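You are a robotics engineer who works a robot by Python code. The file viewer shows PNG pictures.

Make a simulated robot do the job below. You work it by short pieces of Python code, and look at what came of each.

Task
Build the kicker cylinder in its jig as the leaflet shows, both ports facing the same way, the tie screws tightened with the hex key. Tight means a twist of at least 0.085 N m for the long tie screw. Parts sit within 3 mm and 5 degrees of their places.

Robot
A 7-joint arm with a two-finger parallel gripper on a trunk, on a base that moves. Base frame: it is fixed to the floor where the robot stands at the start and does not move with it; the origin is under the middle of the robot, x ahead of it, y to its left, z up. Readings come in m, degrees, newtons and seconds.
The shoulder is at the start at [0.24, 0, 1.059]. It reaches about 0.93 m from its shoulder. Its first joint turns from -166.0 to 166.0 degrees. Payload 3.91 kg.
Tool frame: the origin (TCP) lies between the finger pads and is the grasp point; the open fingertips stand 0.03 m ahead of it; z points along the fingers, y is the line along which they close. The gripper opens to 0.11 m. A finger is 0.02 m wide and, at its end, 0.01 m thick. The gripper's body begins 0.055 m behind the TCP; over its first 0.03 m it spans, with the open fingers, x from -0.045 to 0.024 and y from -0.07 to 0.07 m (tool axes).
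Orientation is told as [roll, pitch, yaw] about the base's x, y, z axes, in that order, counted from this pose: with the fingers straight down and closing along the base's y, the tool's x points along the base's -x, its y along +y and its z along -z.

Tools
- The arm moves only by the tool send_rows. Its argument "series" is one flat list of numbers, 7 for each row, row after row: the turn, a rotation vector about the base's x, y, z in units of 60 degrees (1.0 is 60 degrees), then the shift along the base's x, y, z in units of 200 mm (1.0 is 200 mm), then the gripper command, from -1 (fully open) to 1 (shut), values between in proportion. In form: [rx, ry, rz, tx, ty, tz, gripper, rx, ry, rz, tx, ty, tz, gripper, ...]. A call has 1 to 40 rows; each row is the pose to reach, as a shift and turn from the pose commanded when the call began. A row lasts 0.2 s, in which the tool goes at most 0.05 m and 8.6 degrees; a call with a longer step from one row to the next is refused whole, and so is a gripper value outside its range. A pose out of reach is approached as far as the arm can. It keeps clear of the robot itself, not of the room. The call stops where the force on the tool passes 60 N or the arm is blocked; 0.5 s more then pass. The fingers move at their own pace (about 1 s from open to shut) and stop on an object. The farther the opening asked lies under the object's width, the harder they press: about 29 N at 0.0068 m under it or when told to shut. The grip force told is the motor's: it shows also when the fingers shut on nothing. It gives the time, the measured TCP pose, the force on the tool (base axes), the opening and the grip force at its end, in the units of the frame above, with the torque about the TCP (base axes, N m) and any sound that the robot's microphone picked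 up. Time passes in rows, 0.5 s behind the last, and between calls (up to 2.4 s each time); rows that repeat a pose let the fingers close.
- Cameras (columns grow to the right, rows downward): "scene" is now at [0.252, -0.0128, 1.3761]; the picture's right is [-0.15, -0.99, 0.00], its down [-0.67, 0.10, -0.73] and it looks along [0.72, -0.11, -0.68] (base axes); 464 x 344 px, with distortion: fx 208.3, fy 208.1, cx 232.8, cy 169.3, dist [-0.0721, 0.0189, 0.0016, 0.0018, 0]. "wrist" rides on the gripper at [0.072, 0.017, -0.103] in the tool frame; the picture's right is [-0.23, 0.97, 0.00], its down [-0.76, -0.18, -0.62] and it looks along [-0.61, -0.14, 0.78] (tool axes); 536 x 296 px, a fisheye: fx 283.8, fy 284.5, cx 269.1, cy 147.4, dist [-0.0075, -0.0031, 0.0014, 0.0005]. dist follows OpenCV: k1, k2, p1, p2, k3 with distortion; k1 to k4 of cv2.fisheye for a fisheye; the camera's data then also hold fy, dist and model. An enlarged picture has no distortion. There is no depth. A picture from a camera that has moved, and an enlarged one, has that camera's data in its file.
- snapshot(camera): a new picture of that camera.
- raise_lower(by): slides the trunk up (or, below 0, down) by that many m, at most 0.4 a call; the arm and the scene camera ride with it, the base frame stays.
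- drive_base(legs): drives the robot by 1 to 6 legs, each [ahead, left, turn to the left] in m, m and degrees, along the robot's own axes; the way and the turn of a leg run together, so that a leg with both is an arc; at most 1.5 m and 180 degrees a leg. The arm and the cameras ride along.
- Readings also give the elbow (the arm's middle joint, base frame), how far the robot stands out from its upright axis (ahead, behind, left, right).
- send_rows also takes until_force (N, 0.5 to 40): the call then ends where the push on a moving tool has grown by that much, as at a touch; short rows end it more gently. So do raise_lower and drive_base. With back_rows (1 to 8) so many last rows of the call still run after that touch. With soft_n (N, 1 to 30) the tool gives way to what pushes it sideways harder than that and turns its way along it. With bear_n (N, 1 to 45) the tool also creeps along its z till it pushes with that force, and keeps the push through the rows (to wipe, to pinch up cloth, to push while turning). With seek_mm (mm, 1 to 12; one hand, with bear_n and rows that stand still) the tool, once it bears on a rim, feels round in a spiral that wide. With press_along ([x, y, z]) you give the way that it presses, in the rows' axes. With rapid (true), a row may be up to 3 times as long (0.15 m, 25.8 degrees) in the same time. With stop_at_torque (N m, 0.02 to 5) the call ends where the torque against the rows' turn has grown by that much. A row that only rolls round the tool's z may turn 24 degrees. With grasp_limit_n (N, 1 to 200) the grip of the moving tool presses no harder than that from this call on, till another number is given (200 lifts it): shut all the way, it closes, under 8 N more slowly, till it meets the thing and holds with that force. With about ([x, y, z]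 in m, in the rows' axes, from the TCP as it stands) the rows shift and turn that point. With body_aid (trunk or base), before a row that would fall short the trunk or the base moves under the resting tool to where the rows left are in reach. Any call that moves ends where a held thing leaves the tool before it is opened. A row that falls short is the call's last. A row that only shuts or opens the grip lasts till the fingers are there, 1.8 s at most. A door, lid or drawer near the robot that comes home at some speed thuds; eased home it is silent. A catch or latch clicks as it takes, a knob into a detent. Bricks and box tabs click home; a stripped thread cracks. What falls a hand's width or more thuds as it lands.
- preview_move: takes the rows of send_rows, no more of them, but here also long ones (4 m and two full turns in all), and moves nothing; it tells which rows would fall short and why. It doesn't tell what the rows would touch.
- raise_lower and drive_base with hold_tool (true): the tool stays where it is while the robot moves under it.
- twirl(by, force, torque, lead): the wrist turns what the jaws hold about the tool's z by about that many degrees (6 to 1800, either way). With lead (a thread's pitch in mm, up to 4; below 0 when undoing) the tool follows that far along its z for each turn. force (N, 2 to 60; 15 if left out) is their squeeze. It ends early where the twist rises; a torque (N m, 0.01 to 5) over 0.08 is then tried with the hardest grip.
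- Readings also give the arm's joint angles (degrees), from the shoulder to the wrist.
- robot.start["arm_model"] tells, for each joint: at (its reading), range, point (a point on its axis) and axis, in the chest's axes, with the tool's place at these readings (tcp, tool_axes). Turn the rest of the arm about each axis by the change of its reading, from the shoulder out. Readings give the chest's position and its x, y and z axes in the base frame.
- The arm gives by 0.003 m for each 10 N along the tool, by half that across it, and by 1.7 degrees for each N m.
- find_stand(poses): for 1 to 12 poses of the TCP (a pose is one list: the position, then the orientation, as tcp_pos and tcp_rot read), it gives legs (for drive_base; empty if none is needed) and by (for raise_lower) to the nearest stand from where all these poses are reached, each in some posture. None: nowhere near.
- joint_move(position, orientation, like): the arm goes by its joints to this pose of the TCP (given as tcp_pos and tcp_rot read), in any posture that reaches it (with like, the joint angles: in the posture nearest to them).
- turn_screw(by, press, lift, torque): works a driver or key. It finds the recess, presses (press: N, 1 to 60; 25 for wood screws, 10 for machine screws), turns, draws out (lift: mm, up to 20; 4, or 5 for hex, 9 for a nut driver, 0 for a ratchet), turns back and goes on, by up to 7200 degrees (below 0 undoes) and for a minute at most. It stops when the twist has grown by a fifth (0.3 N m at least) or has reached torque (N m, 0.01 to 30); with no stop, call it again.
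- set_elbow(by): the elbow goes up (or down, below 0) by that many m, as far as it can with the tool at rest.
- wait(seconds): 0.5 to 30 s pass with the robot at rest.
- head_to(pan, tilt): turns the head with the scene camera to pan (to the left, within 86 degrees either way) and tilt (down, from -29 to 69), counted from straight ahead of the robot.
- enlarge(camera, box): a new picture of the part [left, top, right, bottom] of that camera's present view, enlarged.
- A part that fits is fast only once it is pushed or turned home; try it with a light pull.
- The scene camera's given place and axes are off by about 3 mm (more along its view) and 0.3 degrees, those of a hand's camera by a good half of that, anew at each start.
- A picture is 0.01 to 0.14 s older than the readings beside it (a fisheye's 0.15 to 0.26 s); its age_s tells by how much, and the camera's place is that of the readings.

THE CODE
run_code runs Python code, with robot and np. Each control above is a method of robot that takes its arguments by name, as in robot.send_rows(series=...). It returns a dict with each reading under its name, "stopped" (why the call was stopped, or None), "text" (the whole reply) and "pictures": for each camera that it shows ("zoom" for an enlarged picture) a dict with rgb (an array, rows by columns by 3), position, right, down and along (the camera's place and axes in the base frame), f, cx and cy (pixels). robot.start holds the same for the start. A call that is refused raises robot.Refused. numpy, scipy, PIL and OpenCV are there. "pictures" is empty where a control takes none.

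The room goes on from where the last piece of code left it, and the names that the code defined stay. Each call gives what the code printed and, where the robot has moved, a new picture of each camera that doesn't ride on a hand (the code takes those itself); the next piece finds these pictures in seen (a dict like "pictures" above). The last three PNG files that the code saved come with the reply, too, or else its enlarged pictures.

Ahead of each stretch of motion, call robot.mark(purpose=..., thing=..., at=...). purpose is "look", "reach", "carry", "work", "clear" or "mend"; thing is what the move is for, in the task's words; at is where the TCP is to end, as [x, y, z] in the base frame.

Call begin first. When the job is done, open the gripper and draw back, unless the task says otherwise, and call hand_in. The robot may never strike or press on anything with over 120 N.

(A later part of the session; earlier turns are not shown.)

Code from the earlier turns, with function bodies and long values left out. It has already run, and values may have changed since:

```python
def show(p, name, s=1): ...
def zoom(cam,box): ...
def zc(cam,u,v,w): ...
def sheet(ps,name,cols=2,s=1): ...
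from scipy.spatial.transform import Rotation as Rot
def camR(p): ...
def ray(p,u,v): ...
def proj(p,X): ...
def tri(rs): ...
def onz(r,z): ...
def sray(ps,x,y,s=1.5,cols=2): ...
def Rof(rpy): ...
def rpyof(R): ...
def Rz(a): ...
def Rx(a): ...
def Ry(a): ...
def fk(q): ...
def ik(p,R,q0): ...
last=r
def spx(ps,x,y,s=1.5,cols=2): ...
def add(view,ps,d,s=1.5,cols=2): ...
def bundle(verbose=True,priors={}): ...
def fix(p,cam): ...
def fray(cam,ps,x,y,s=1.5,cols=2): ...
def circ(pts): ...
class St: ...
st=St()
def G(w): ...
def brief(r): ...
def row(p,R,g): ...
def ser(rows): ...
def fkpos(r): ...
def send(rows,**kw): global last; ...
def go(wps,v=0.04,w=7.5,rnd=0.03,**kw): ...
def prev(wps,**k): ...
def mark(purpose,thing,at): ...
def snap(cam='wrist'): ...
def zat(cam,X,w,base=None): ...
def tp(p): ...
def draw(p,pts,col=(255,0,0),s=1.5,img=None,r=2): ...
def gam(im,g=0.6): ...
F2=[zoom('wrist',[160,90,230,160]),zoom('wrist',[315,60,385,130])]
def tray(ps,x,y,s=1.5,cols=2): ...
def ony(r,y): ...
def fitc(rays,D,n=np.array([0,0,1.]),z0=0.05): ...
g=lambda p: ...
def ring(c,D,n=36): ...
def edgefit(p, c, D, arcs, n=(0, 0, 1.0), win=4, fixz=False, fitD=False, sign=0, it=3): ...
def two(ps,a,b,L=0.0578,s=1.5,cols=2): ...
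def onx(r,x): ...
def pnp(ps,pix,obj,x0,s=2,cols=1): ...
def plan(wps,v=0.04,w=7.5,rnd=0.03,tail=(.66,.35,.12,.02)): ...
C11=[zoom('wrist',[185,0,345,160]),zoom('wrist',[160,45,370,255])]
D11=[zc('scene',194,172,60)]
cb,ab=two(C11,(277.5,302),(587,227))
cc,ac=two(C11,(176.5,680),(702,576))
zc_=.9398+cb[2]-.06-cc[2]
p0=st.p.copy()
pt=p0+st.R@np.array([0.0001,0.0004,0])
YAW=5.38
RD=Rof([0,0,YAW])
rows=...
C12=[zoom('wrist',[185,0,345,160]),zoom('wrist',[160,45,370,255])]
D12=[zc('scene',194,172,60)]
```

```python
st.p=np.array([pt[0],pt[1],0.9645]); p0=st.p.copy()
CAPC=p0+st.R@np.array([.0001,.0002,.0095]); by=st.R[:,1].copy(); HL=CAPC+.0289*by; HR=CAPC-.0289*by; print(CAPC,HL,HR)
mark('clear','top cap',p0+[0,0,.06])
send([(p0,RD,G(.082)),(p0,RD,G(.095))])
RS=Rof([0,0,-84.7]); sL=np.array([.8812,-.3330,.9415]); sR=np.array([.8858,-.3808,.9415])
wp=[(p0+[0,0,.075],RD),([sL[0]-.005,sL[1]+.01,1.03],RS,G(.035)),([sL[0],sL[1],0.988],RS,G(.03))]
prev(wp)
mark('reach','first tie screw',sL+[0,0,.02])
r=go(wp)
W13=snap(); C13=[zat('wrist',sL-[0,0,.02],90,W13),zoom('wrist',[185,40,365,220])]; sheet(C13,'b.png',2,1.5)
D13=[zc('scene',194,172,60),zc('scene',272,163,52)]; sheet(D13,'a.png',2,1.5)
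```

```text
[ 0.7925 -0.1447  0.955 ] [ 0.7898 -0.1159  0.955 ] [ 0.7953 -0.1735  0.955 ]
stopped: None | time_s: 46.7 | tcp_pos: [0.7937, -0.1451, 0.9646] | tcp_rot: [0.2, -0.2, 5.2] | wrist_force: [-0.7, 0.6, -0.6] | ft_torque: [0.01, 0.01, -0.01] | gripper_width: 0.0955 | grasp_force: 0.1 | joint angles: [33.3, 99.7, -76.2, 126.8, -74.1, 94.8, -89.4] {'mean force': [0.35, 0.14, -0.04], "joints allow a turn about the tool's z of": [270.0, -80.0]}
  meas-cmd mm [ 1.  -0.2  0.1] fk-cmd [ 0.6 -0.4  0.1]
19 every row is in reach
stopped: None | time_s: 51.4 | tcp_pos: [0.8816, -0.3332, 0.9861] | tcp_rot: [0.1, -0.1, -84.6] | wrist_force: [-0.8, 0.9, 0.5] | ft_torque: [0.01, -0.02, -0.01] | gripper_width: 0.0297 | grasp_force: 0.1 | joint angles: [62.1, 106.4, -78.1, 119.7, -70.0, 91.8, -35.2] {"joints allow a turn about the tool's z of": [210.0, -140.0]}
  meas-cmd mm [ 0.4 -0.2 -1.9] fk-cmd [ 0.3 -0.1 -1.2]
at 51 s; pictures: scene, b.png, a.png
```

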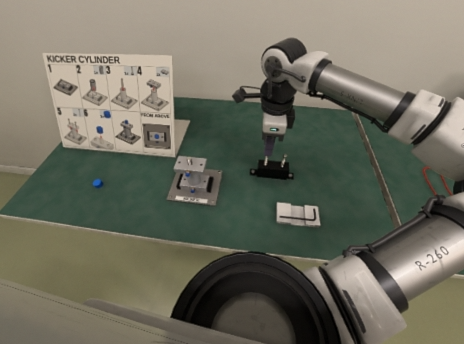

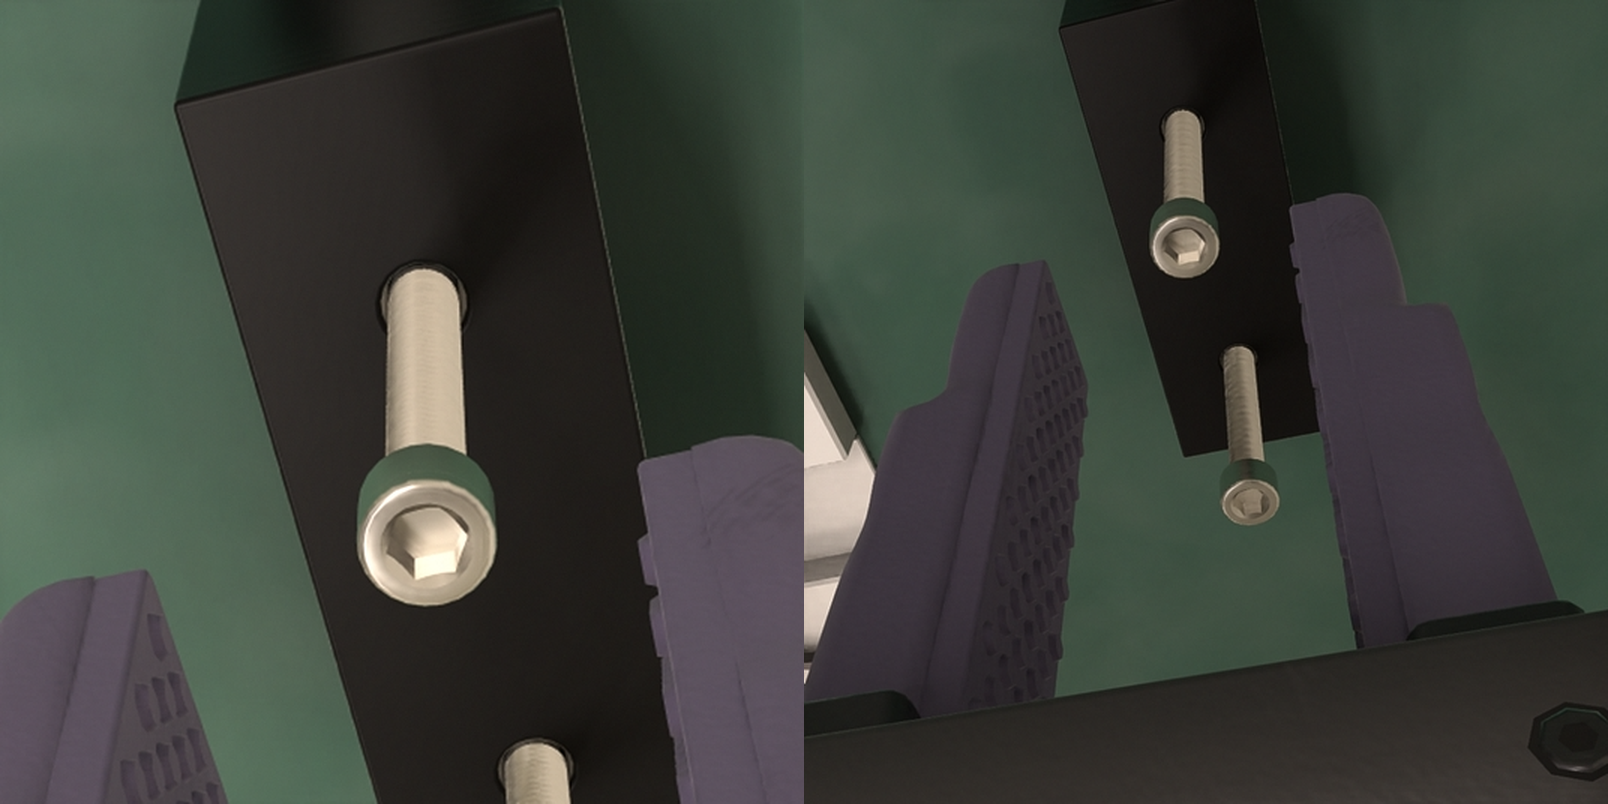

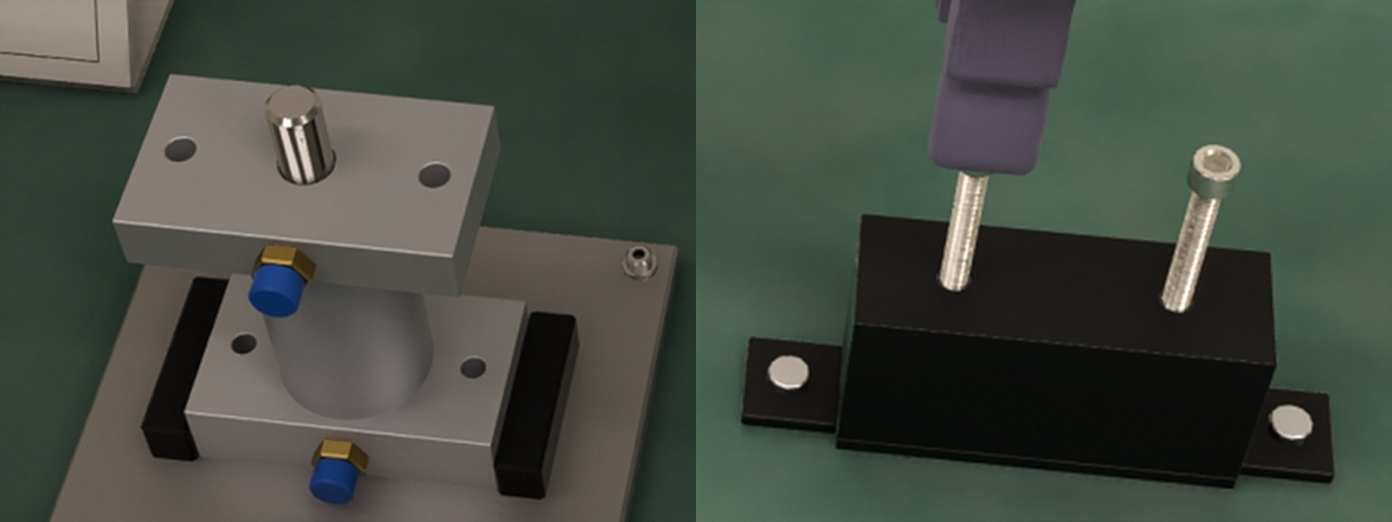

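```python
print(fitc([tray(C13,*a) for a in[(357,541),(427,479),(497,541),(427,606)]],.010))
print('heads',two(C13,(1185,247),(1250,502.5),L=.048),'holes',two(C13,(423,303),(537,770),L=.048))
for z in(.045,.046,.047): print(z,onz(tray(C13,427,543),z),onz(tray(C13,1250,502.5),z),onz(tray(C13,423,303),z+.044),onz(tray(C13,537,770),z+.044))
print('hole',circ([onz(tray(C13,*a),.09) for a in[(378,303),(423,259),(469,303)]]))
print('socket',[onz(tray(C13,*a),.046)*1000 for a in[(385,545),(402,509),(443,505),(469,538),(453,572),(412,577)]])
print('cap',[onz(fray('s',D13,*a),z) for a,z in[((180,148),.9548),((434.5,175),.9548),((244,343),.8798),((473,368),.8798)]])
```

```text
(array([-0.003 , -0.0003,  0.0484]), array([ 0.01, -0.01,  0.01, -0.01]))
heads (array([-0.0257,  0.0001,  0.0458]), np.float64(-89.91044226617346)) holes (array([-0.0255,  0.0001,  0.0892]), np.float64(-89.63579612541858))
0.045 [-0.0013  0.0001  0.045 ] [-0.0491  0.0002  0.045 ] [-0.0014 -0.      0.089 ] [-0.0493  0.0003  0.089 ]
0.046 [-0.0018 -0.      0.046 ] [-0.0499  0.0001  0.046 ] [-0.0018 -0.0001  0.09  ] [-0.05    0.0002  0.09  ]
0.047 [-0.0023 -0.0001  0.047 ] [-0.0508  0.      0.047 ] [-0.0021 -0.0002  0.091 ] [-0.0506  0.0001  0.091 ]
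hole (array([-0.0018, -0.0001]), np.float64(0.00774827622474148))
socket [array([-1.2775, -2.9252, 46.    ]), array([ 1.136 , -1.1238, 46.    ]), array([ 0.7811,  1.7244, 46.    ]), array([-2.0958,  2.9494, 46.    ]), array([-4.4271,  1.2793, 46.    ]), array([-4.1482, -1.6441, 46.    ])]
cap [array([ 0.7898, -0.1148,  0.9548]), array([ 0.7948, -0.1727,  0.9548]), array([ 0.7901, -0.1154,  0.8798]), array([ 0.7952, -0.1731,  0.8798])]
at 51 s; pictures: none, as the robot has not moved
```

```python
SH1=st.p+st.R@np.array([-.0017,0,.0458]); SH2=st.p+st.R@np.array([-.0497,0.0001,.0458])
HH1=st.p+st.R@np.array([-.0017,-.0001,.0896]); HH2=st.p+st.R@np.array([-.0497,0.0002,.0896]); print(SH1,SH2,HH1,HH2)
pg=SH1+[0,0,.020]
mark('reach','first tie screw',pg)
rows=plan([(pg,RS,G(0.02))],v=0.015,tail=(.6,.25))+[(pg,RS,G(.015)),(pg,RS,G(.011)),(pg,RS,1.0)]
r=send(rows)
C14=[zoom('wrist',[215,50,335,170])]; sheet(C14,'b.png',1,1.5)
```

```text
[ 0.8814 -0.3347  0.9422] [ 0.8859 -0.3825  0.9422] [ 0.8813 -0.3347  0.8984] [ 0.886  -0.3825  0.8984]
stopped: None | time_s: 53.9 | tcp_pos: [0.8818, -0.3349, 0.9617] | tcp_rot: [0.1, -0.1, -84.6] | wrist_force: [0.7, -0.8, 0.3] | ft_torque: [-0.02, -0.04, 0.0] | gripper_width: 0.009 | grasp_force: 29.2 | joint angles: [62.3, 104.8, -80.9, 121.0, -72.8, 89.9, -35.0] {'mean force': [0.3, -0.08, -0.15], "joints allow a turn about the tool's z of": [210.0, -140.0]}
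  meas-cmd mm [ 0.4 -0.2 -0.5] fk-cmd [ 0.7 -0.8  0. ]
at 54 s; pictures: scene, b.png
```

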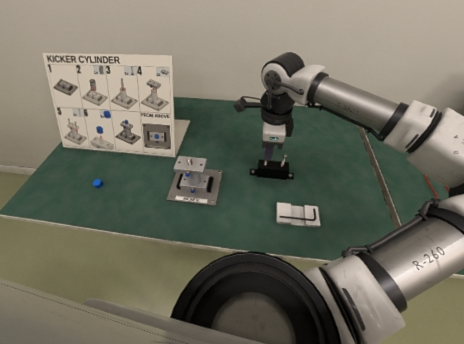

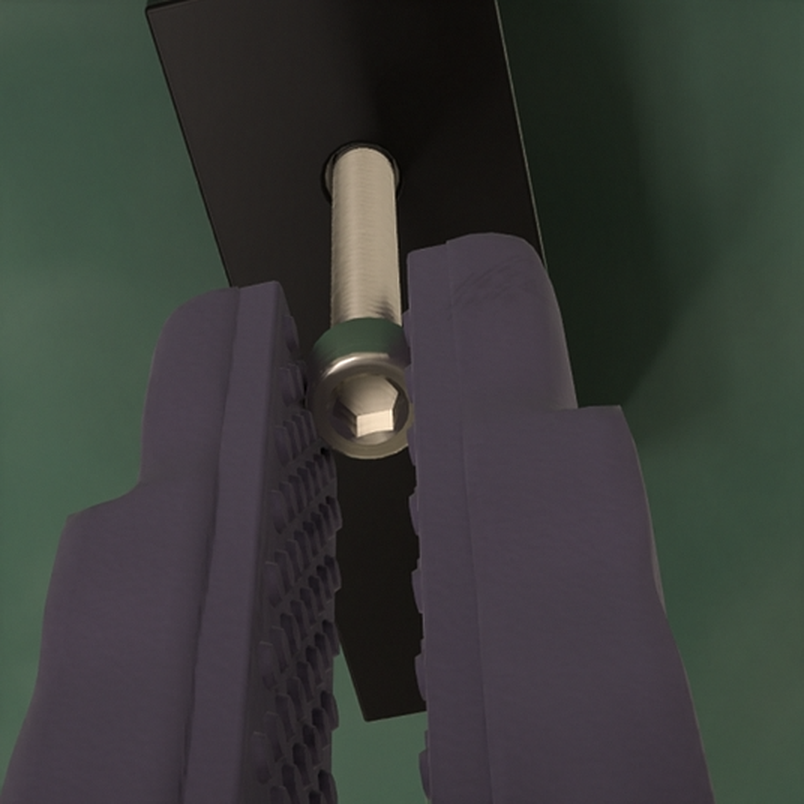

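```python
wp=[(pg+[0,0,.10],),([HL[0]+.02,HL[1]-.06,1.107],),([HL[0],HL[1],1.107],),([HL[0],HL[1],1.074],)]
prev(wp)
mark('carry','first tie screw',HL+[0,0,.034])
r=go(wp,v=.035)
W15=snap(); C15=[zoom('wrist',[225,15,305,95]),zoom('wrist',[185,0,345,160])]; sheet(C15,'b.png',2,1.5)
D15=[zc('scene',186,158,40),zc('scene',272,163,52)]; sheet(D15,'a.png',2,1.5)
```

```text
14 every row is in reach
stopped: None | time_s: 57.2 | tcp_pos: [0.7901, -0.1172, 1.0732] | tcp_rot: [0.1, -0.1, -84.6] | wrist_force: [1.0, 0.4, 0.0] | ft_torque: [-0.02, 0.01, -0.03] | gripper_width: 0.009 | grasp_force: 28.5 | joint angles: [28.7, 111.3, -67.5, 115.8, -60.8, 99.4, -0.9] {"joints allow a turn about the tool's z of": [180.0, -170.0]}
  meas-cmd mm [ 0.3 -1.3 -0.8] fk-cmd [ 0.9 -0.5 -0.1]
at 57 s; pictures: scene, b.png, a.png
```

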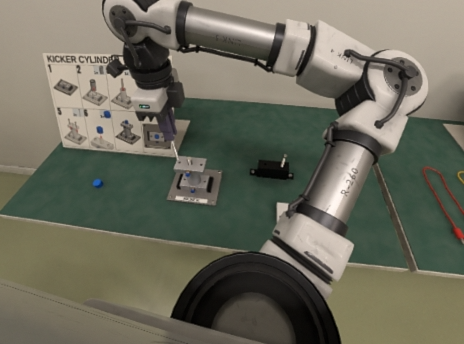

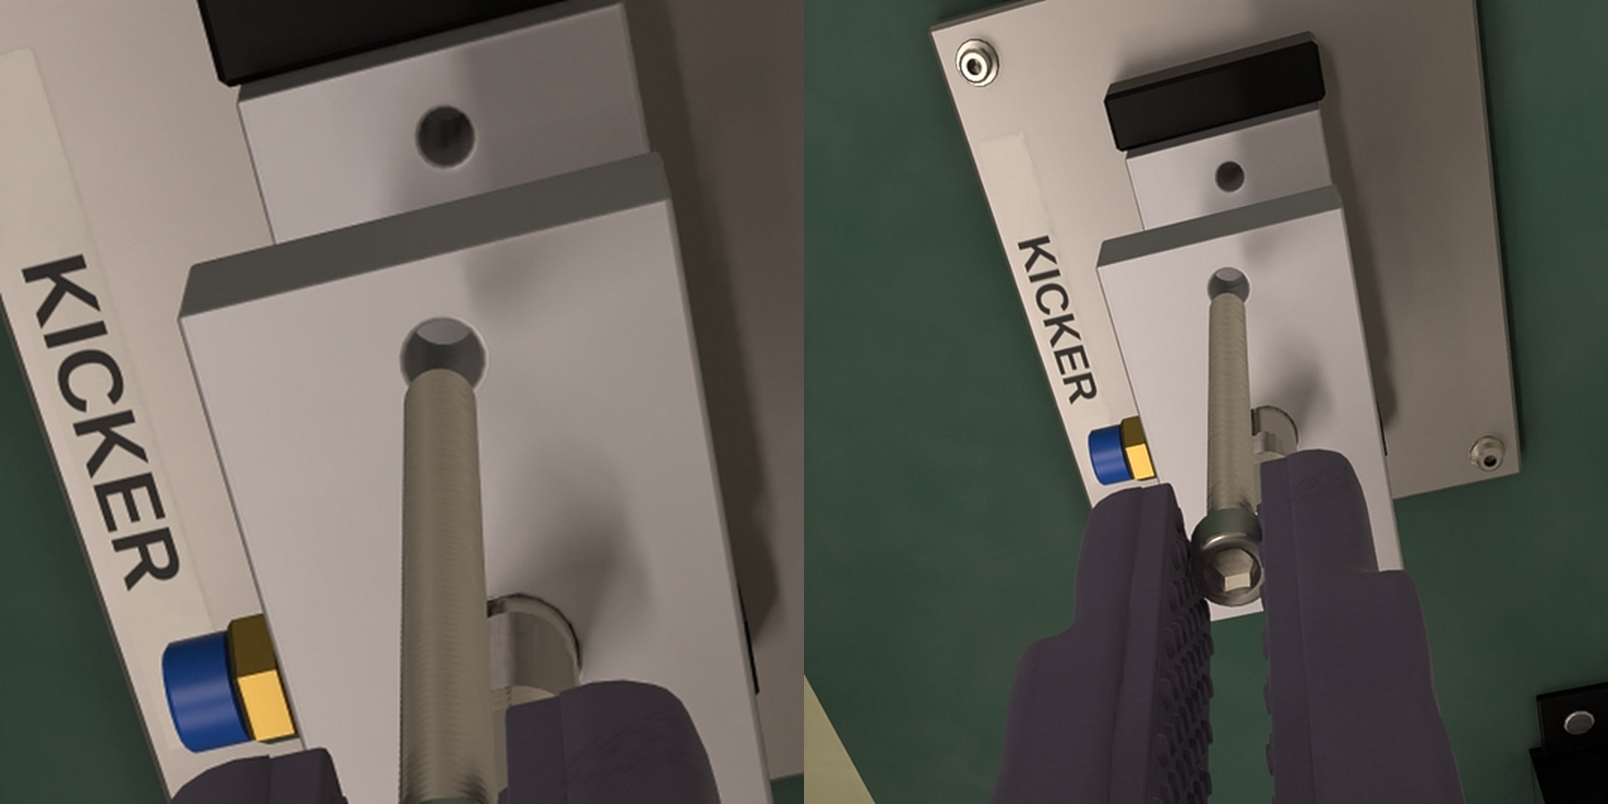

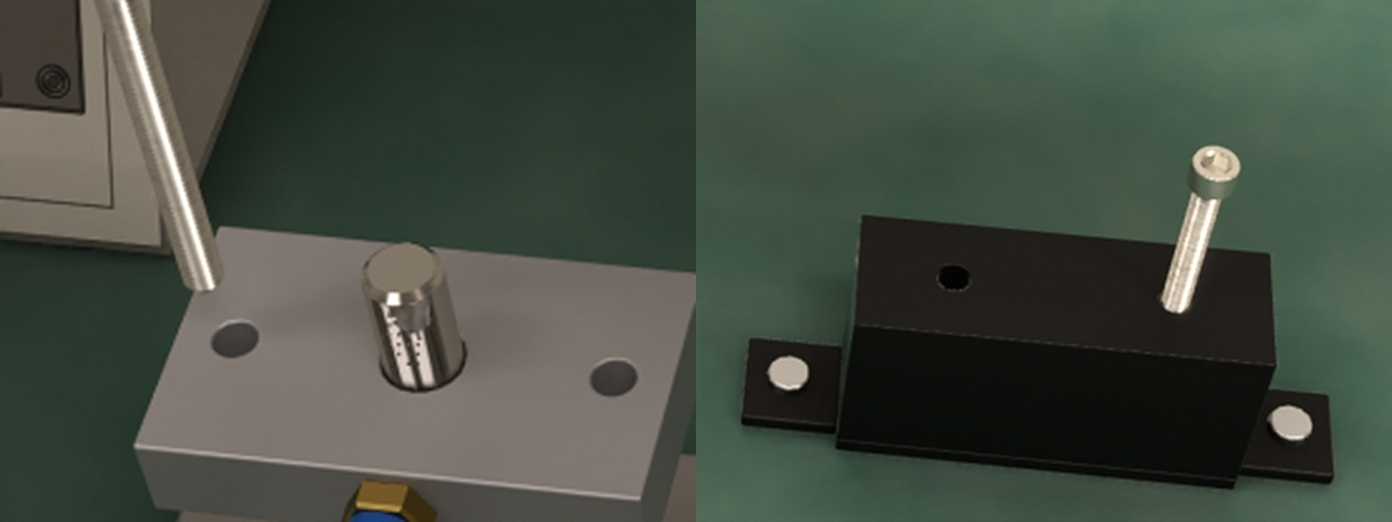

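```python
def rel(X,views):
    # views: list of (ray to the known point X, ray to the wanted point)
    rs=[]
    for (o,d),(o2,d2) in views:
        t=(X-o)/np.linalg.norm(X-o); rs.append((o,Rot.from_rotvec(np.cross(d,t)).apply(d2)))
    Y,e=tri(rs); return Y-X,e
print('tip-hole',rel(HL,[(fray('w',C15,444,358),fray('w',C15,440,404)),(fray('s',D15,235,338),fray('s',D15,204,276))]))
print('hole',onz(tray(C15,444,358),.119),'base hole',onz(tray(C15,445.5,137),.194),'tip',onz(tray(C15,440,404),.1055),'head',onz(tray(C15,1231,571),.02))
print(two(C15,(178,319),(671,197),L=.0435))
```

```text
tip-hole (array([-0.0004,  0.0013,  0.0145]), [0.28, 0.28])
hole [-0.0003 -0.0005  0.119 ] base hole [-0.0011 -0.0004  0.194 ] tip [ 0.0005 -0.0006  0.1055] head [ 0.0011 -0.      0.02  ]
(array([ 0.0086, -0.0004,  0.1185]), np.float64(0.2877353963751402))
at 57 s; pictures: none, as the robot has not moved
```

```python
p0=st.p.copy(); pt=p0+[.0002,-.00095,0]
mark('carry','first tie screw',pt-[0,0,.089])
rows=[(pt-[0,0,d],RS,1.0) for d in [.004,.008,.011,.014,.017,.021]+list(np.arange(.026,.082,.005))+[.084,.086,.0875,.0885,.0892]]
r=send(rows,until_force=4)
C16=[zoom('wrist',[215,15,335,135]),zoom('wrist',[215,60,335,180])]; sheet(C16,'b.png',2,1.5)
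D16=[zc('scene',192,174,50)]; sheet(D16,'a.png',1,2)
```

```text
stopped: None | time_s: 62.0 | tcp_pos: [0.79, -0.1176, 0.9855] | tcp_rot: [0.2, -0.1, -84.6] | wrist_force: [0.1, -0.5, 4.0] | ft_torque: [-0.09, 0.0, -0.02] | gripper_width: 0.0089 | grasp_force: 29.1 | joint angles: [29.2, 105.9, -76.8, 123.0, -69.7, 92.1, 1.2] {"joints allow a turn about the tool's z of": [170.0, -180.0]}
  meas-cmd mm [-0.  -0.7  0.7] fk-cmd [ 0.9 -0.4  1.4]
at 62 s; pictures: scene, b.png, a.png
```

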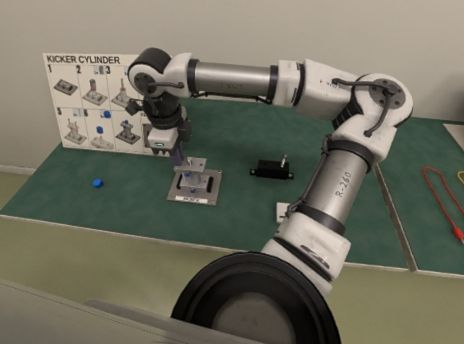

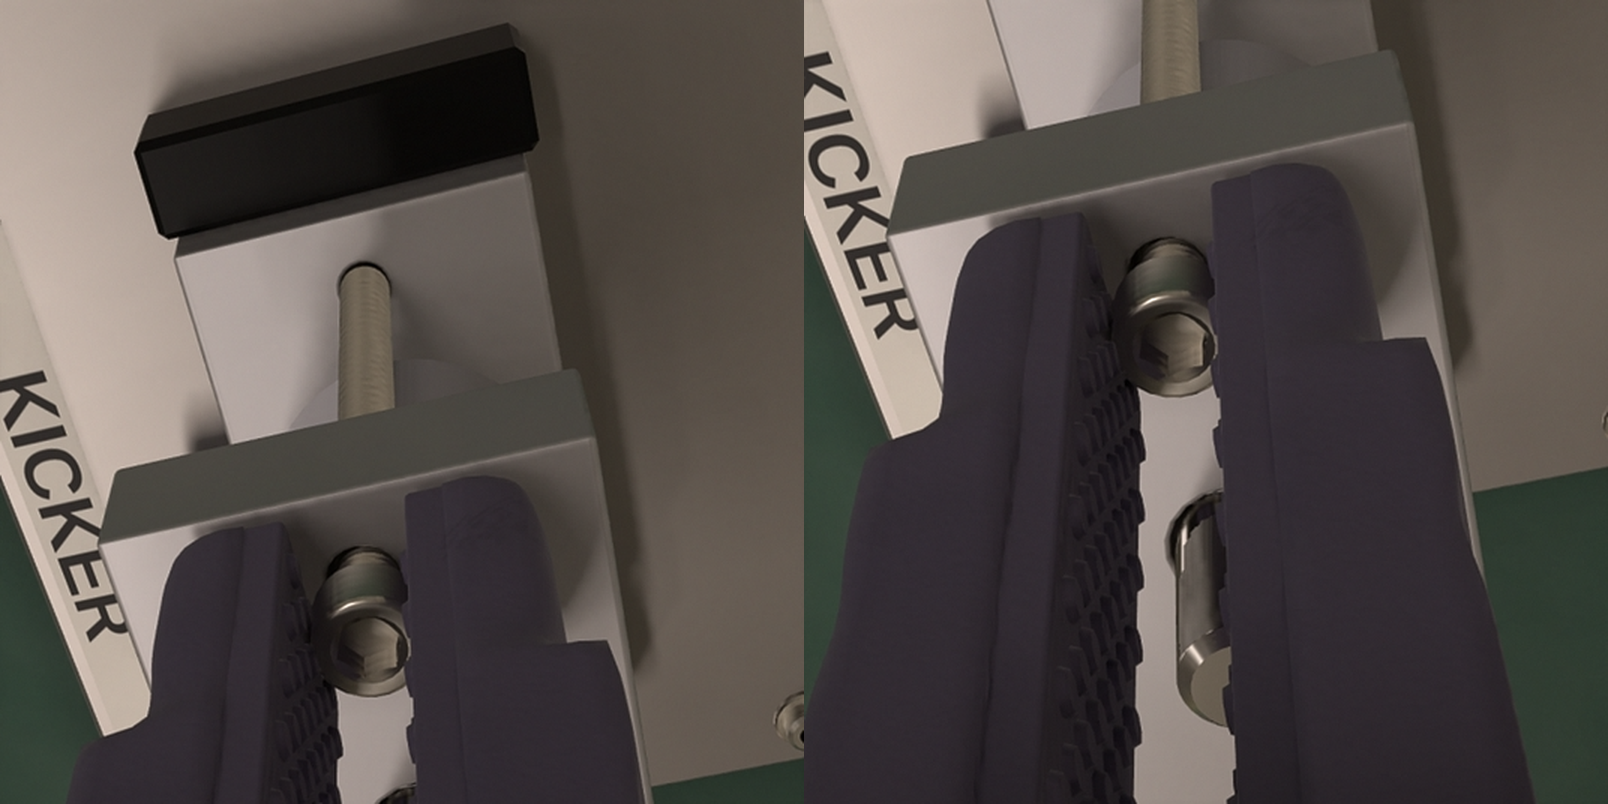

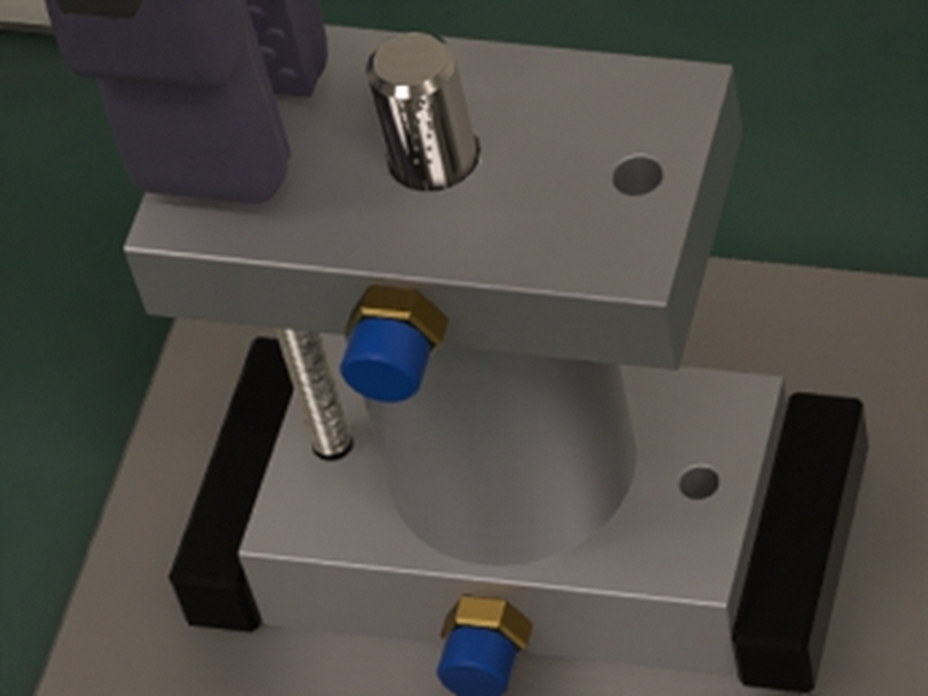

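```python
print('cap edge',two(C16,(99,545),(595,437),L=.0435),two(C16,(885,236),(1413,121),L=.0435),'base edge',two(C16,(175,259),(527,171),L=.0435))
print('head',onz(tray(C16,1168,343),.02),fitc([tray(C16,*a) for a in[(1113,345),(1168,291),(1168,397),(1128,380),(1205,382),(1130,307)]],.0098,z0=.02))
C16b=[zoom('wrist',[245,30,295,80]),zoom('wrist',[240,80,300,140])]; sheet([gam(p['rgb']) for p in C16b],'b.png',2,1.5)
sheet([zc('scene',184,176,24),zc('scene',180,163,24)],'a.png',2,1.5)
```

```text
cap edge (array([ 0.0094, -0.0002,  0.0314]), np.float64(0.09731074309291819)) (array([ 0.0098, -0.0001,  0.0306]), np.float64(0.0977782846269601)) base edge (array([ 0.0087, -0.0002,  0.1067]), np.float64(0.5534531408655762))
head [ 0.0008 -0.0002  0.02  ] (array([-0.0033, -0.001 ,  0.0268]), array([-0.15,  0.13,  0.23,  0.04, -0.23, -0.06]))
at 62 s; pictures: b.png, a.png
```

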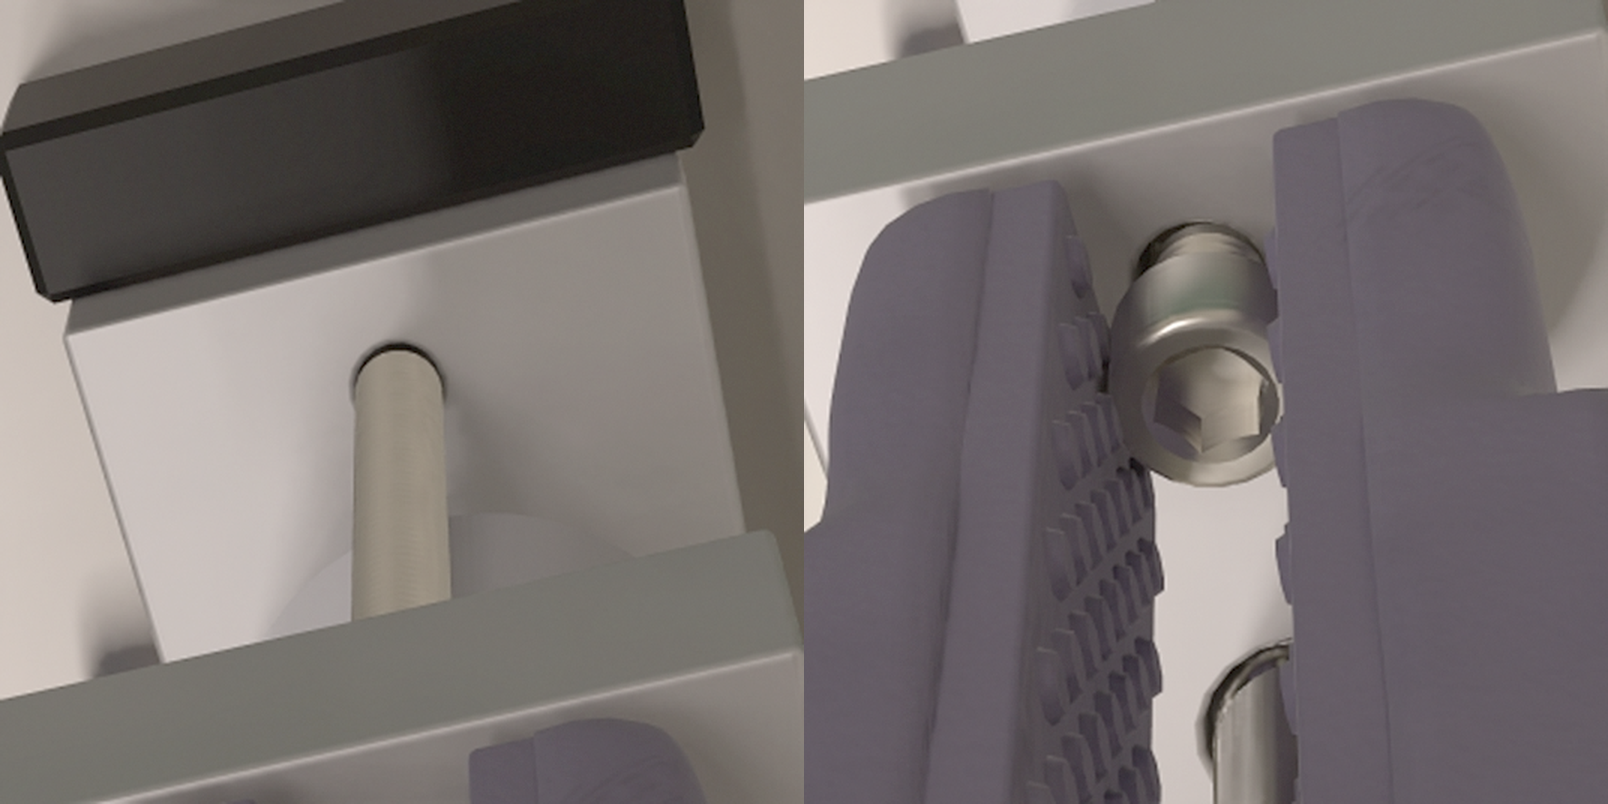

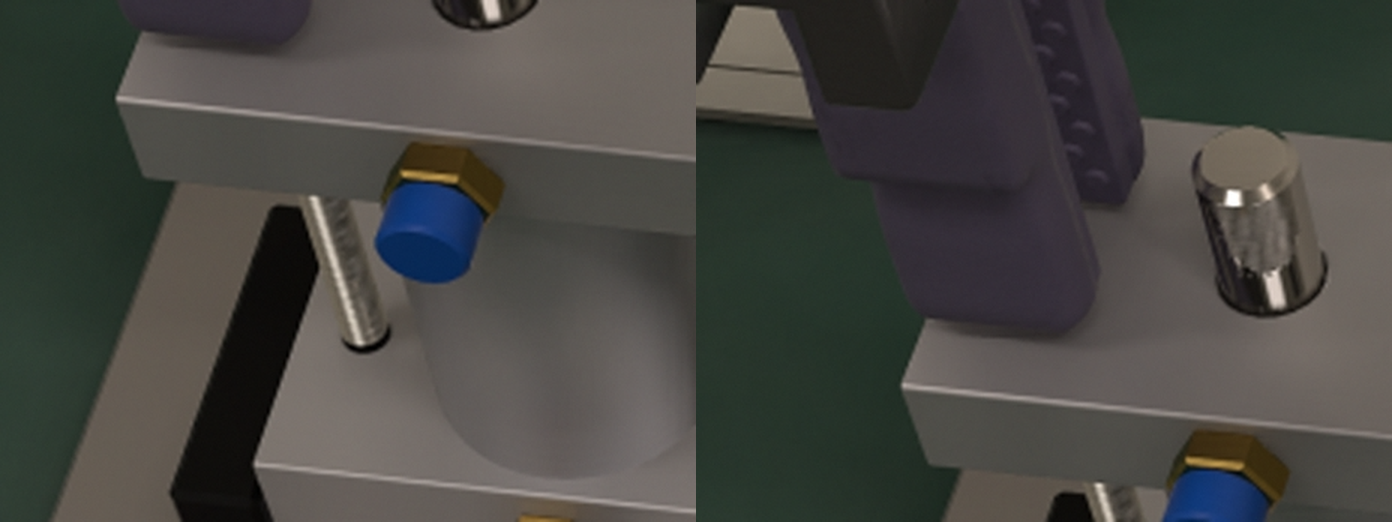

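```python
for a in[(1210,178),(1255,220),(1330,335),(1375,425),(1505,422),(1606,555)]:
    X=onx(tray(F2,*a),.009); print(np.round(1000*np.array([X[1]-.035,X[2]]),1))
for a in[(330,205),(290,255),(235,385),(195,495),(58,558),(0,675)]:
    X=onx(tray(F2,*a),.009); print(np.round(1000*np.array([-X[1]-.035,X[2]]),1))
```

```text
[ 9.6 27.4]
[10.4 22.1]
[10.6 10. ]
[10.3  1.9]
[14.9  0.1]
[ 15.3 -10.6]
[ 9.5 28. ]
[10.5 23.5]
[10.2 11.7]
[9.6 2.8]
[15.2 -0.2]
[15.1 -8.3]
at 62 s; pictures: none, as the robot has not moved
```

```python
def spin(offs,total,dz=0,n=None,**kw):
    c=st.p+st.R@offs; Rs=st.R.copy(); n=n or int(np.ceil(abs(total)/8.3)); rows=[]
    for k in range(1,n+1):
        Rk=Rz(total*k/n)@Rs; rows.append((c-Rk@offs+[0,0,dz*k/n],Rk,st.g))
    return send(rows,**kw)
mark('work','first tie screw',st.p)
r=spin(np.array([.0005,-.0002,0]),-160,dz=-.0002,stop_at_torque=0.12)
C17=[zoom('wrist',[195,20,355,180]),zoom('wrist',[240,80,300,140])]; sheet([gam(p['rgb']) for p in C17],'b.png',2,1.5)
sheet([zc('scene',184,176,24),zc('scene',192,174,50)],'a.png',2,1.5)
```

```text
stopped: None | time_s: 66.4 | tcp_pos: [0.7905, -0.1169, 0.9855] | tcp_rot: [-0.2, 0.0, 114.9] | wrist_force: [0.8, 0.2, 3.1] | ft_torque: [0.01, -0.03, 0.03] | gripper_width: 0.0089 | grasp_force: 29.1 | joint angles: [30.3, 110.9, -79.3, 123.1, -67.0, 87.2, 159.7] {"joints allow a turn about the tool's z of": [10.0, -340.0]}
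  meas-cmd mm [ 1.1 -0.8  0.9] fk-cmd [ 1.2 -0.9  0.7]
at 66 s; pictures: scene, b.png, a.png
```

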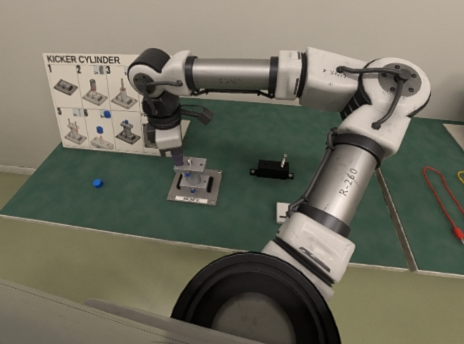

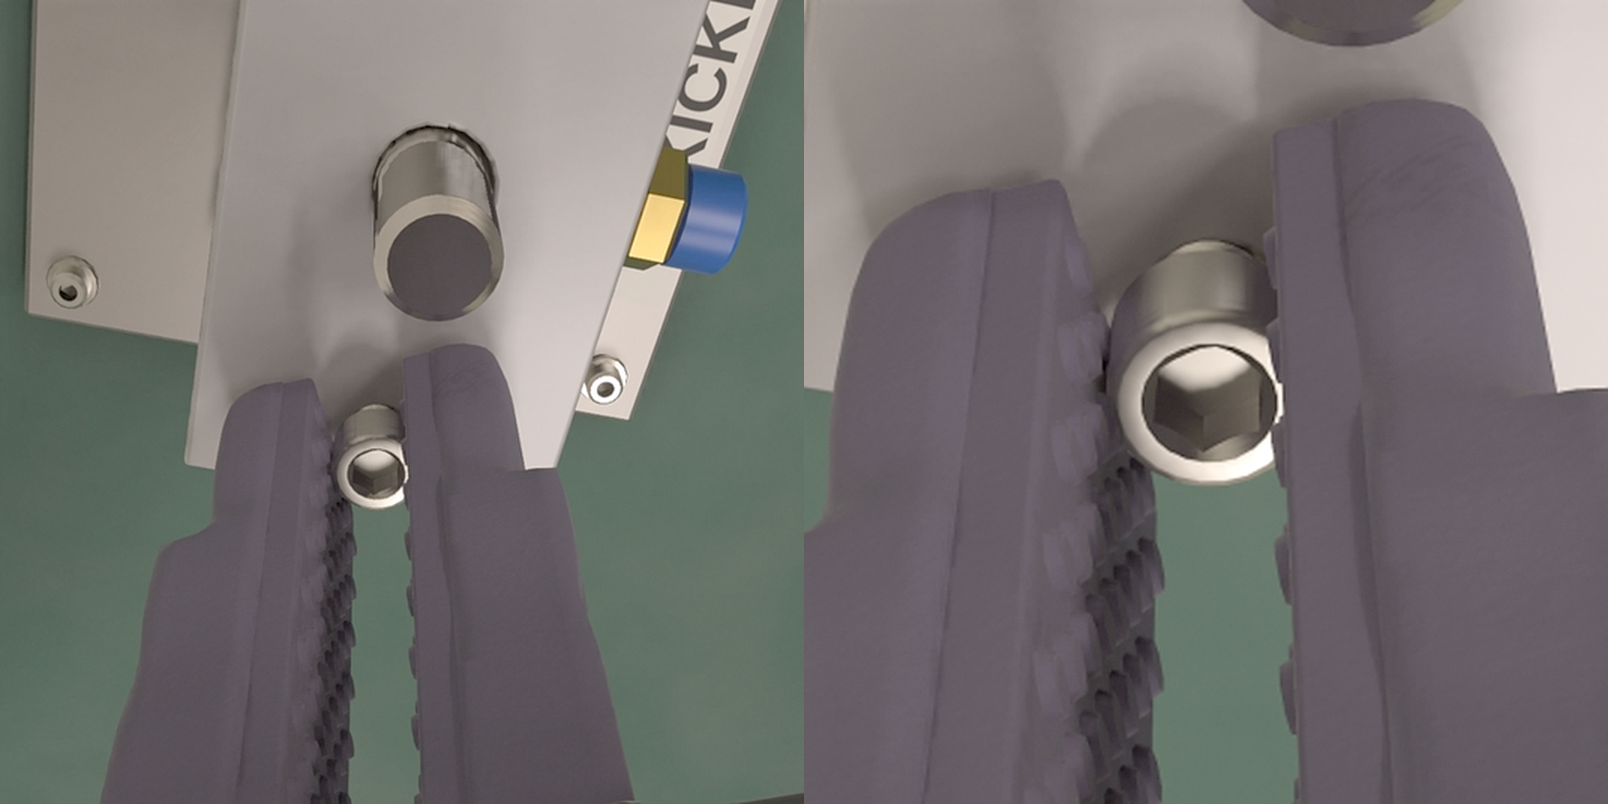

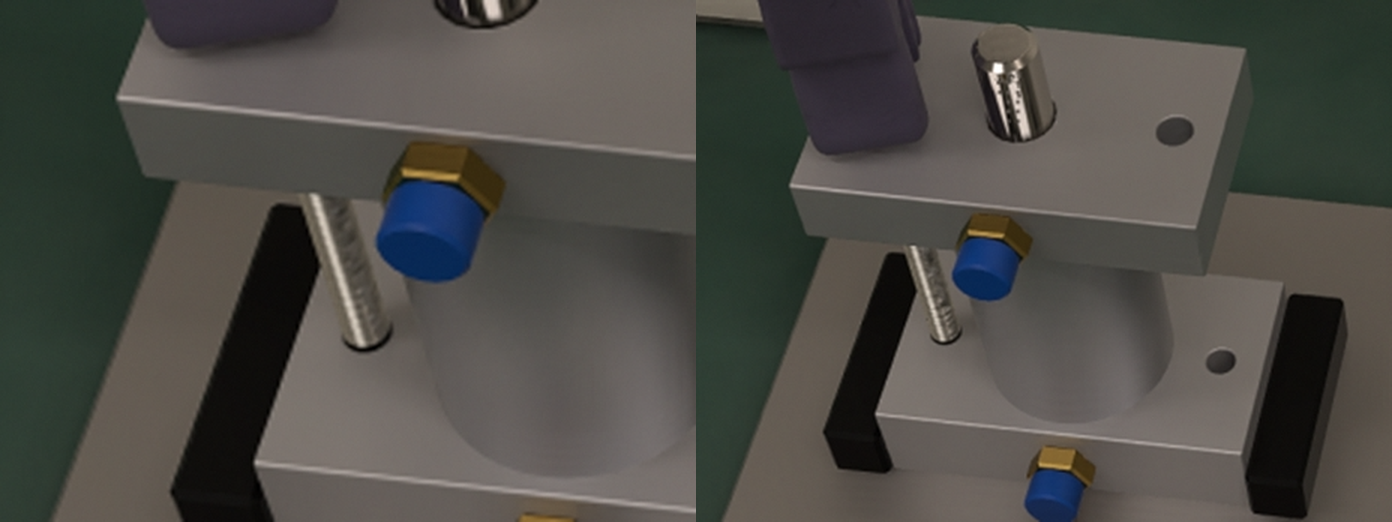

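```python
SL=st.p+st.R@np.array([.0005,-.0002,0]); print(SL)
p0=st.p.copy(); Rn=st.R.copy()
mark('clear','first tie screw',p0+[0,0,.05])
send([(p0+[0,0,.001],Rn,G(.02))])
pg=SH2+[0,0,.0205]
wp=[(p0+[0,0,.052],Rn),([(p0[0]+pg[0])/2,(p0[1]+pg[1])/2,1.04],Rz(80)@Rn),([pg[0],pg[1],1.01],RS,G(.026)),(pg,RS,G(.022))]
prev(wp)
mark('reach','second tie screw',pg)
r=go(wp,w=8,rnd=.025)
C18=[zoom('wrist',[215,50,335,170])]; sheet(C18+C14,'b.png',2,1.5)
```

```text
[ 0.7898 -0.1164  0.9846]
stopped: None | time_s: 67.1 | tcp_pos: [0.7904, -0.1171, 0.9854] | tcp_rot: [-0.2, 0.0, 115.4] | wrist_force: [0.1, 0.0, -0.5] | ft_torque: [0.02, -0.01, 0.04] | gripper_width: 0.0197 | grasp_force: 0.1 | joint angles: [30.3, 110.8, -79.2, 123.1, -67.0, 87.2, 159.3] {"joints allow a turn about the tool's z of": [10.0, -340.0]}
  meas-cmd mm [ 1.  -1.  -0.2] fk-cmd [ 1.1 -0.6 -0.1]
28 every row is in reach
stopped: None | time_s: 72.8 | tcp_pos: [0.8868, -0.3838, 0.9613] | tcp_rot: [-0.1, -0.2, -84.6] | wrist_force: [-0.5, -0.1, 0.5] | ft_torque: [-0.03, 0.0, -0.01] | gripper_width: 0.0224 | grasp_force: 0.1 | joint angles: [67.6, 100.5, -79.1, 119.8, -75.4, 94.2, -41.2] {"joints allow a turn about the tool's z of": [160.0, -130.0]}
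  meas-cmd mm [ 0.9 -1.3 -1.4] fk-cmd [-0.1 -2.  -1.1]
at 73 s; pictures: scene, b.png
```

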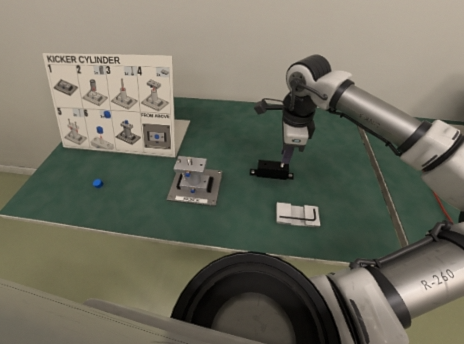

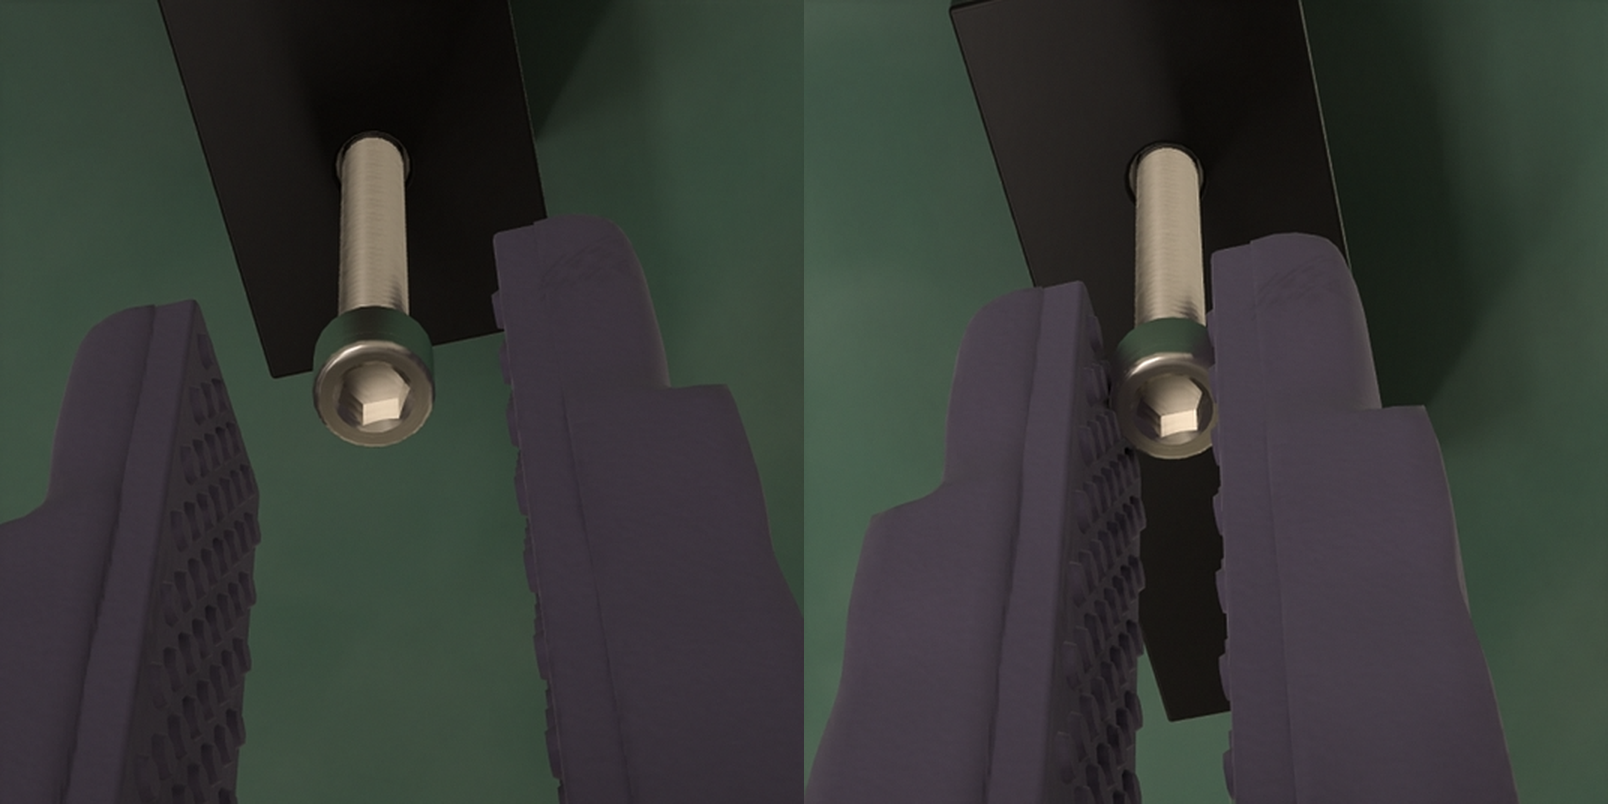

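```python
h=onz(tray(C18,374,394),.0198); print(h,onz(tray(C14,366,407,cols=1),.02))
pg=st.p+st.R@np.array([h[0]-.0005,h[1],0])+[0,0,.0004]
r=send([(pg,RS,G(.016)),(pg,RS,G(.011)),(pg,RS,1.0)])
assert .007<r['gripper_width']<.011
HRa=HR+[.0002,-.0008,0]
wp=[(pg+[0,0,.10],),([HRa[0]+.02,HRa[1]-.05,1.10],),([HRa[0],HRa[1],1.10],),([HRa[0],HRa[1],1.071],)]
mark('carry','second tie screw',HR+[0,0,.031])
r=go(wp,v=.035)
C19=[zoom('wrist',[225,15,305,95]),zoom('wrist',[185,0,345,160])]; sheet(C19,'b.png',2,1.5)
D19=[zc('scene',192,160,40),zc('scene',192,174,50)]; sheet(D19,'a.png',2,1.5)
```

```text
[0.0023 0.0009 0.0198] [0.0012 0.     0.02  ]
stopped: None | time_s: 74.1 | tcp_pos: [0.8868, -0.3817, 0.9625] | tcp_rot: [-0.1, -0.2, -84.6] | wrist_force: [0.1, 0.7, -1.6] | ft_torque: [0.0, -0.02, 0.0] | gripper_width: 0.0092 | grasp_force: 28.8 | joint angles: [67.2, 100.6, -79.1, 119.5, -75.3, 94.2, -41.1] {'mean force': [0.32, -0.06, 0.2], "joints allow a turn about the tool's z of": [170.0, -130.0]}
  meas-cmd mm [ 0.2 -1.1 -0.6] fk-cmd [ 0.7 -1.9 -0.7]
stopped: None | time_s: 77.3 | tcp_pos: [0.7957, -0.1757, 1.071] | tcp_rot: [-0.1, -0.2, -84.6] | wrist_force: [0.4, -0.1, 0.0] | ft_torque: [-0.03, 0.0, 0.01] | gripper_width: 0.0091 | grasp_force: 29.1 | joint angles: [40.7, 113.2, -66.2, 120.5, -57.8, 97.0, -8.2] {"joints allow a turn about the tool's z of": [180.0, -170.0]}
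  meas-cmd mm [ 0.2 -1.4  0. ] fk-cmd [ 0.8 -1.  -0.9]
at 77 s; pictures: scene, b.png, a.png
```

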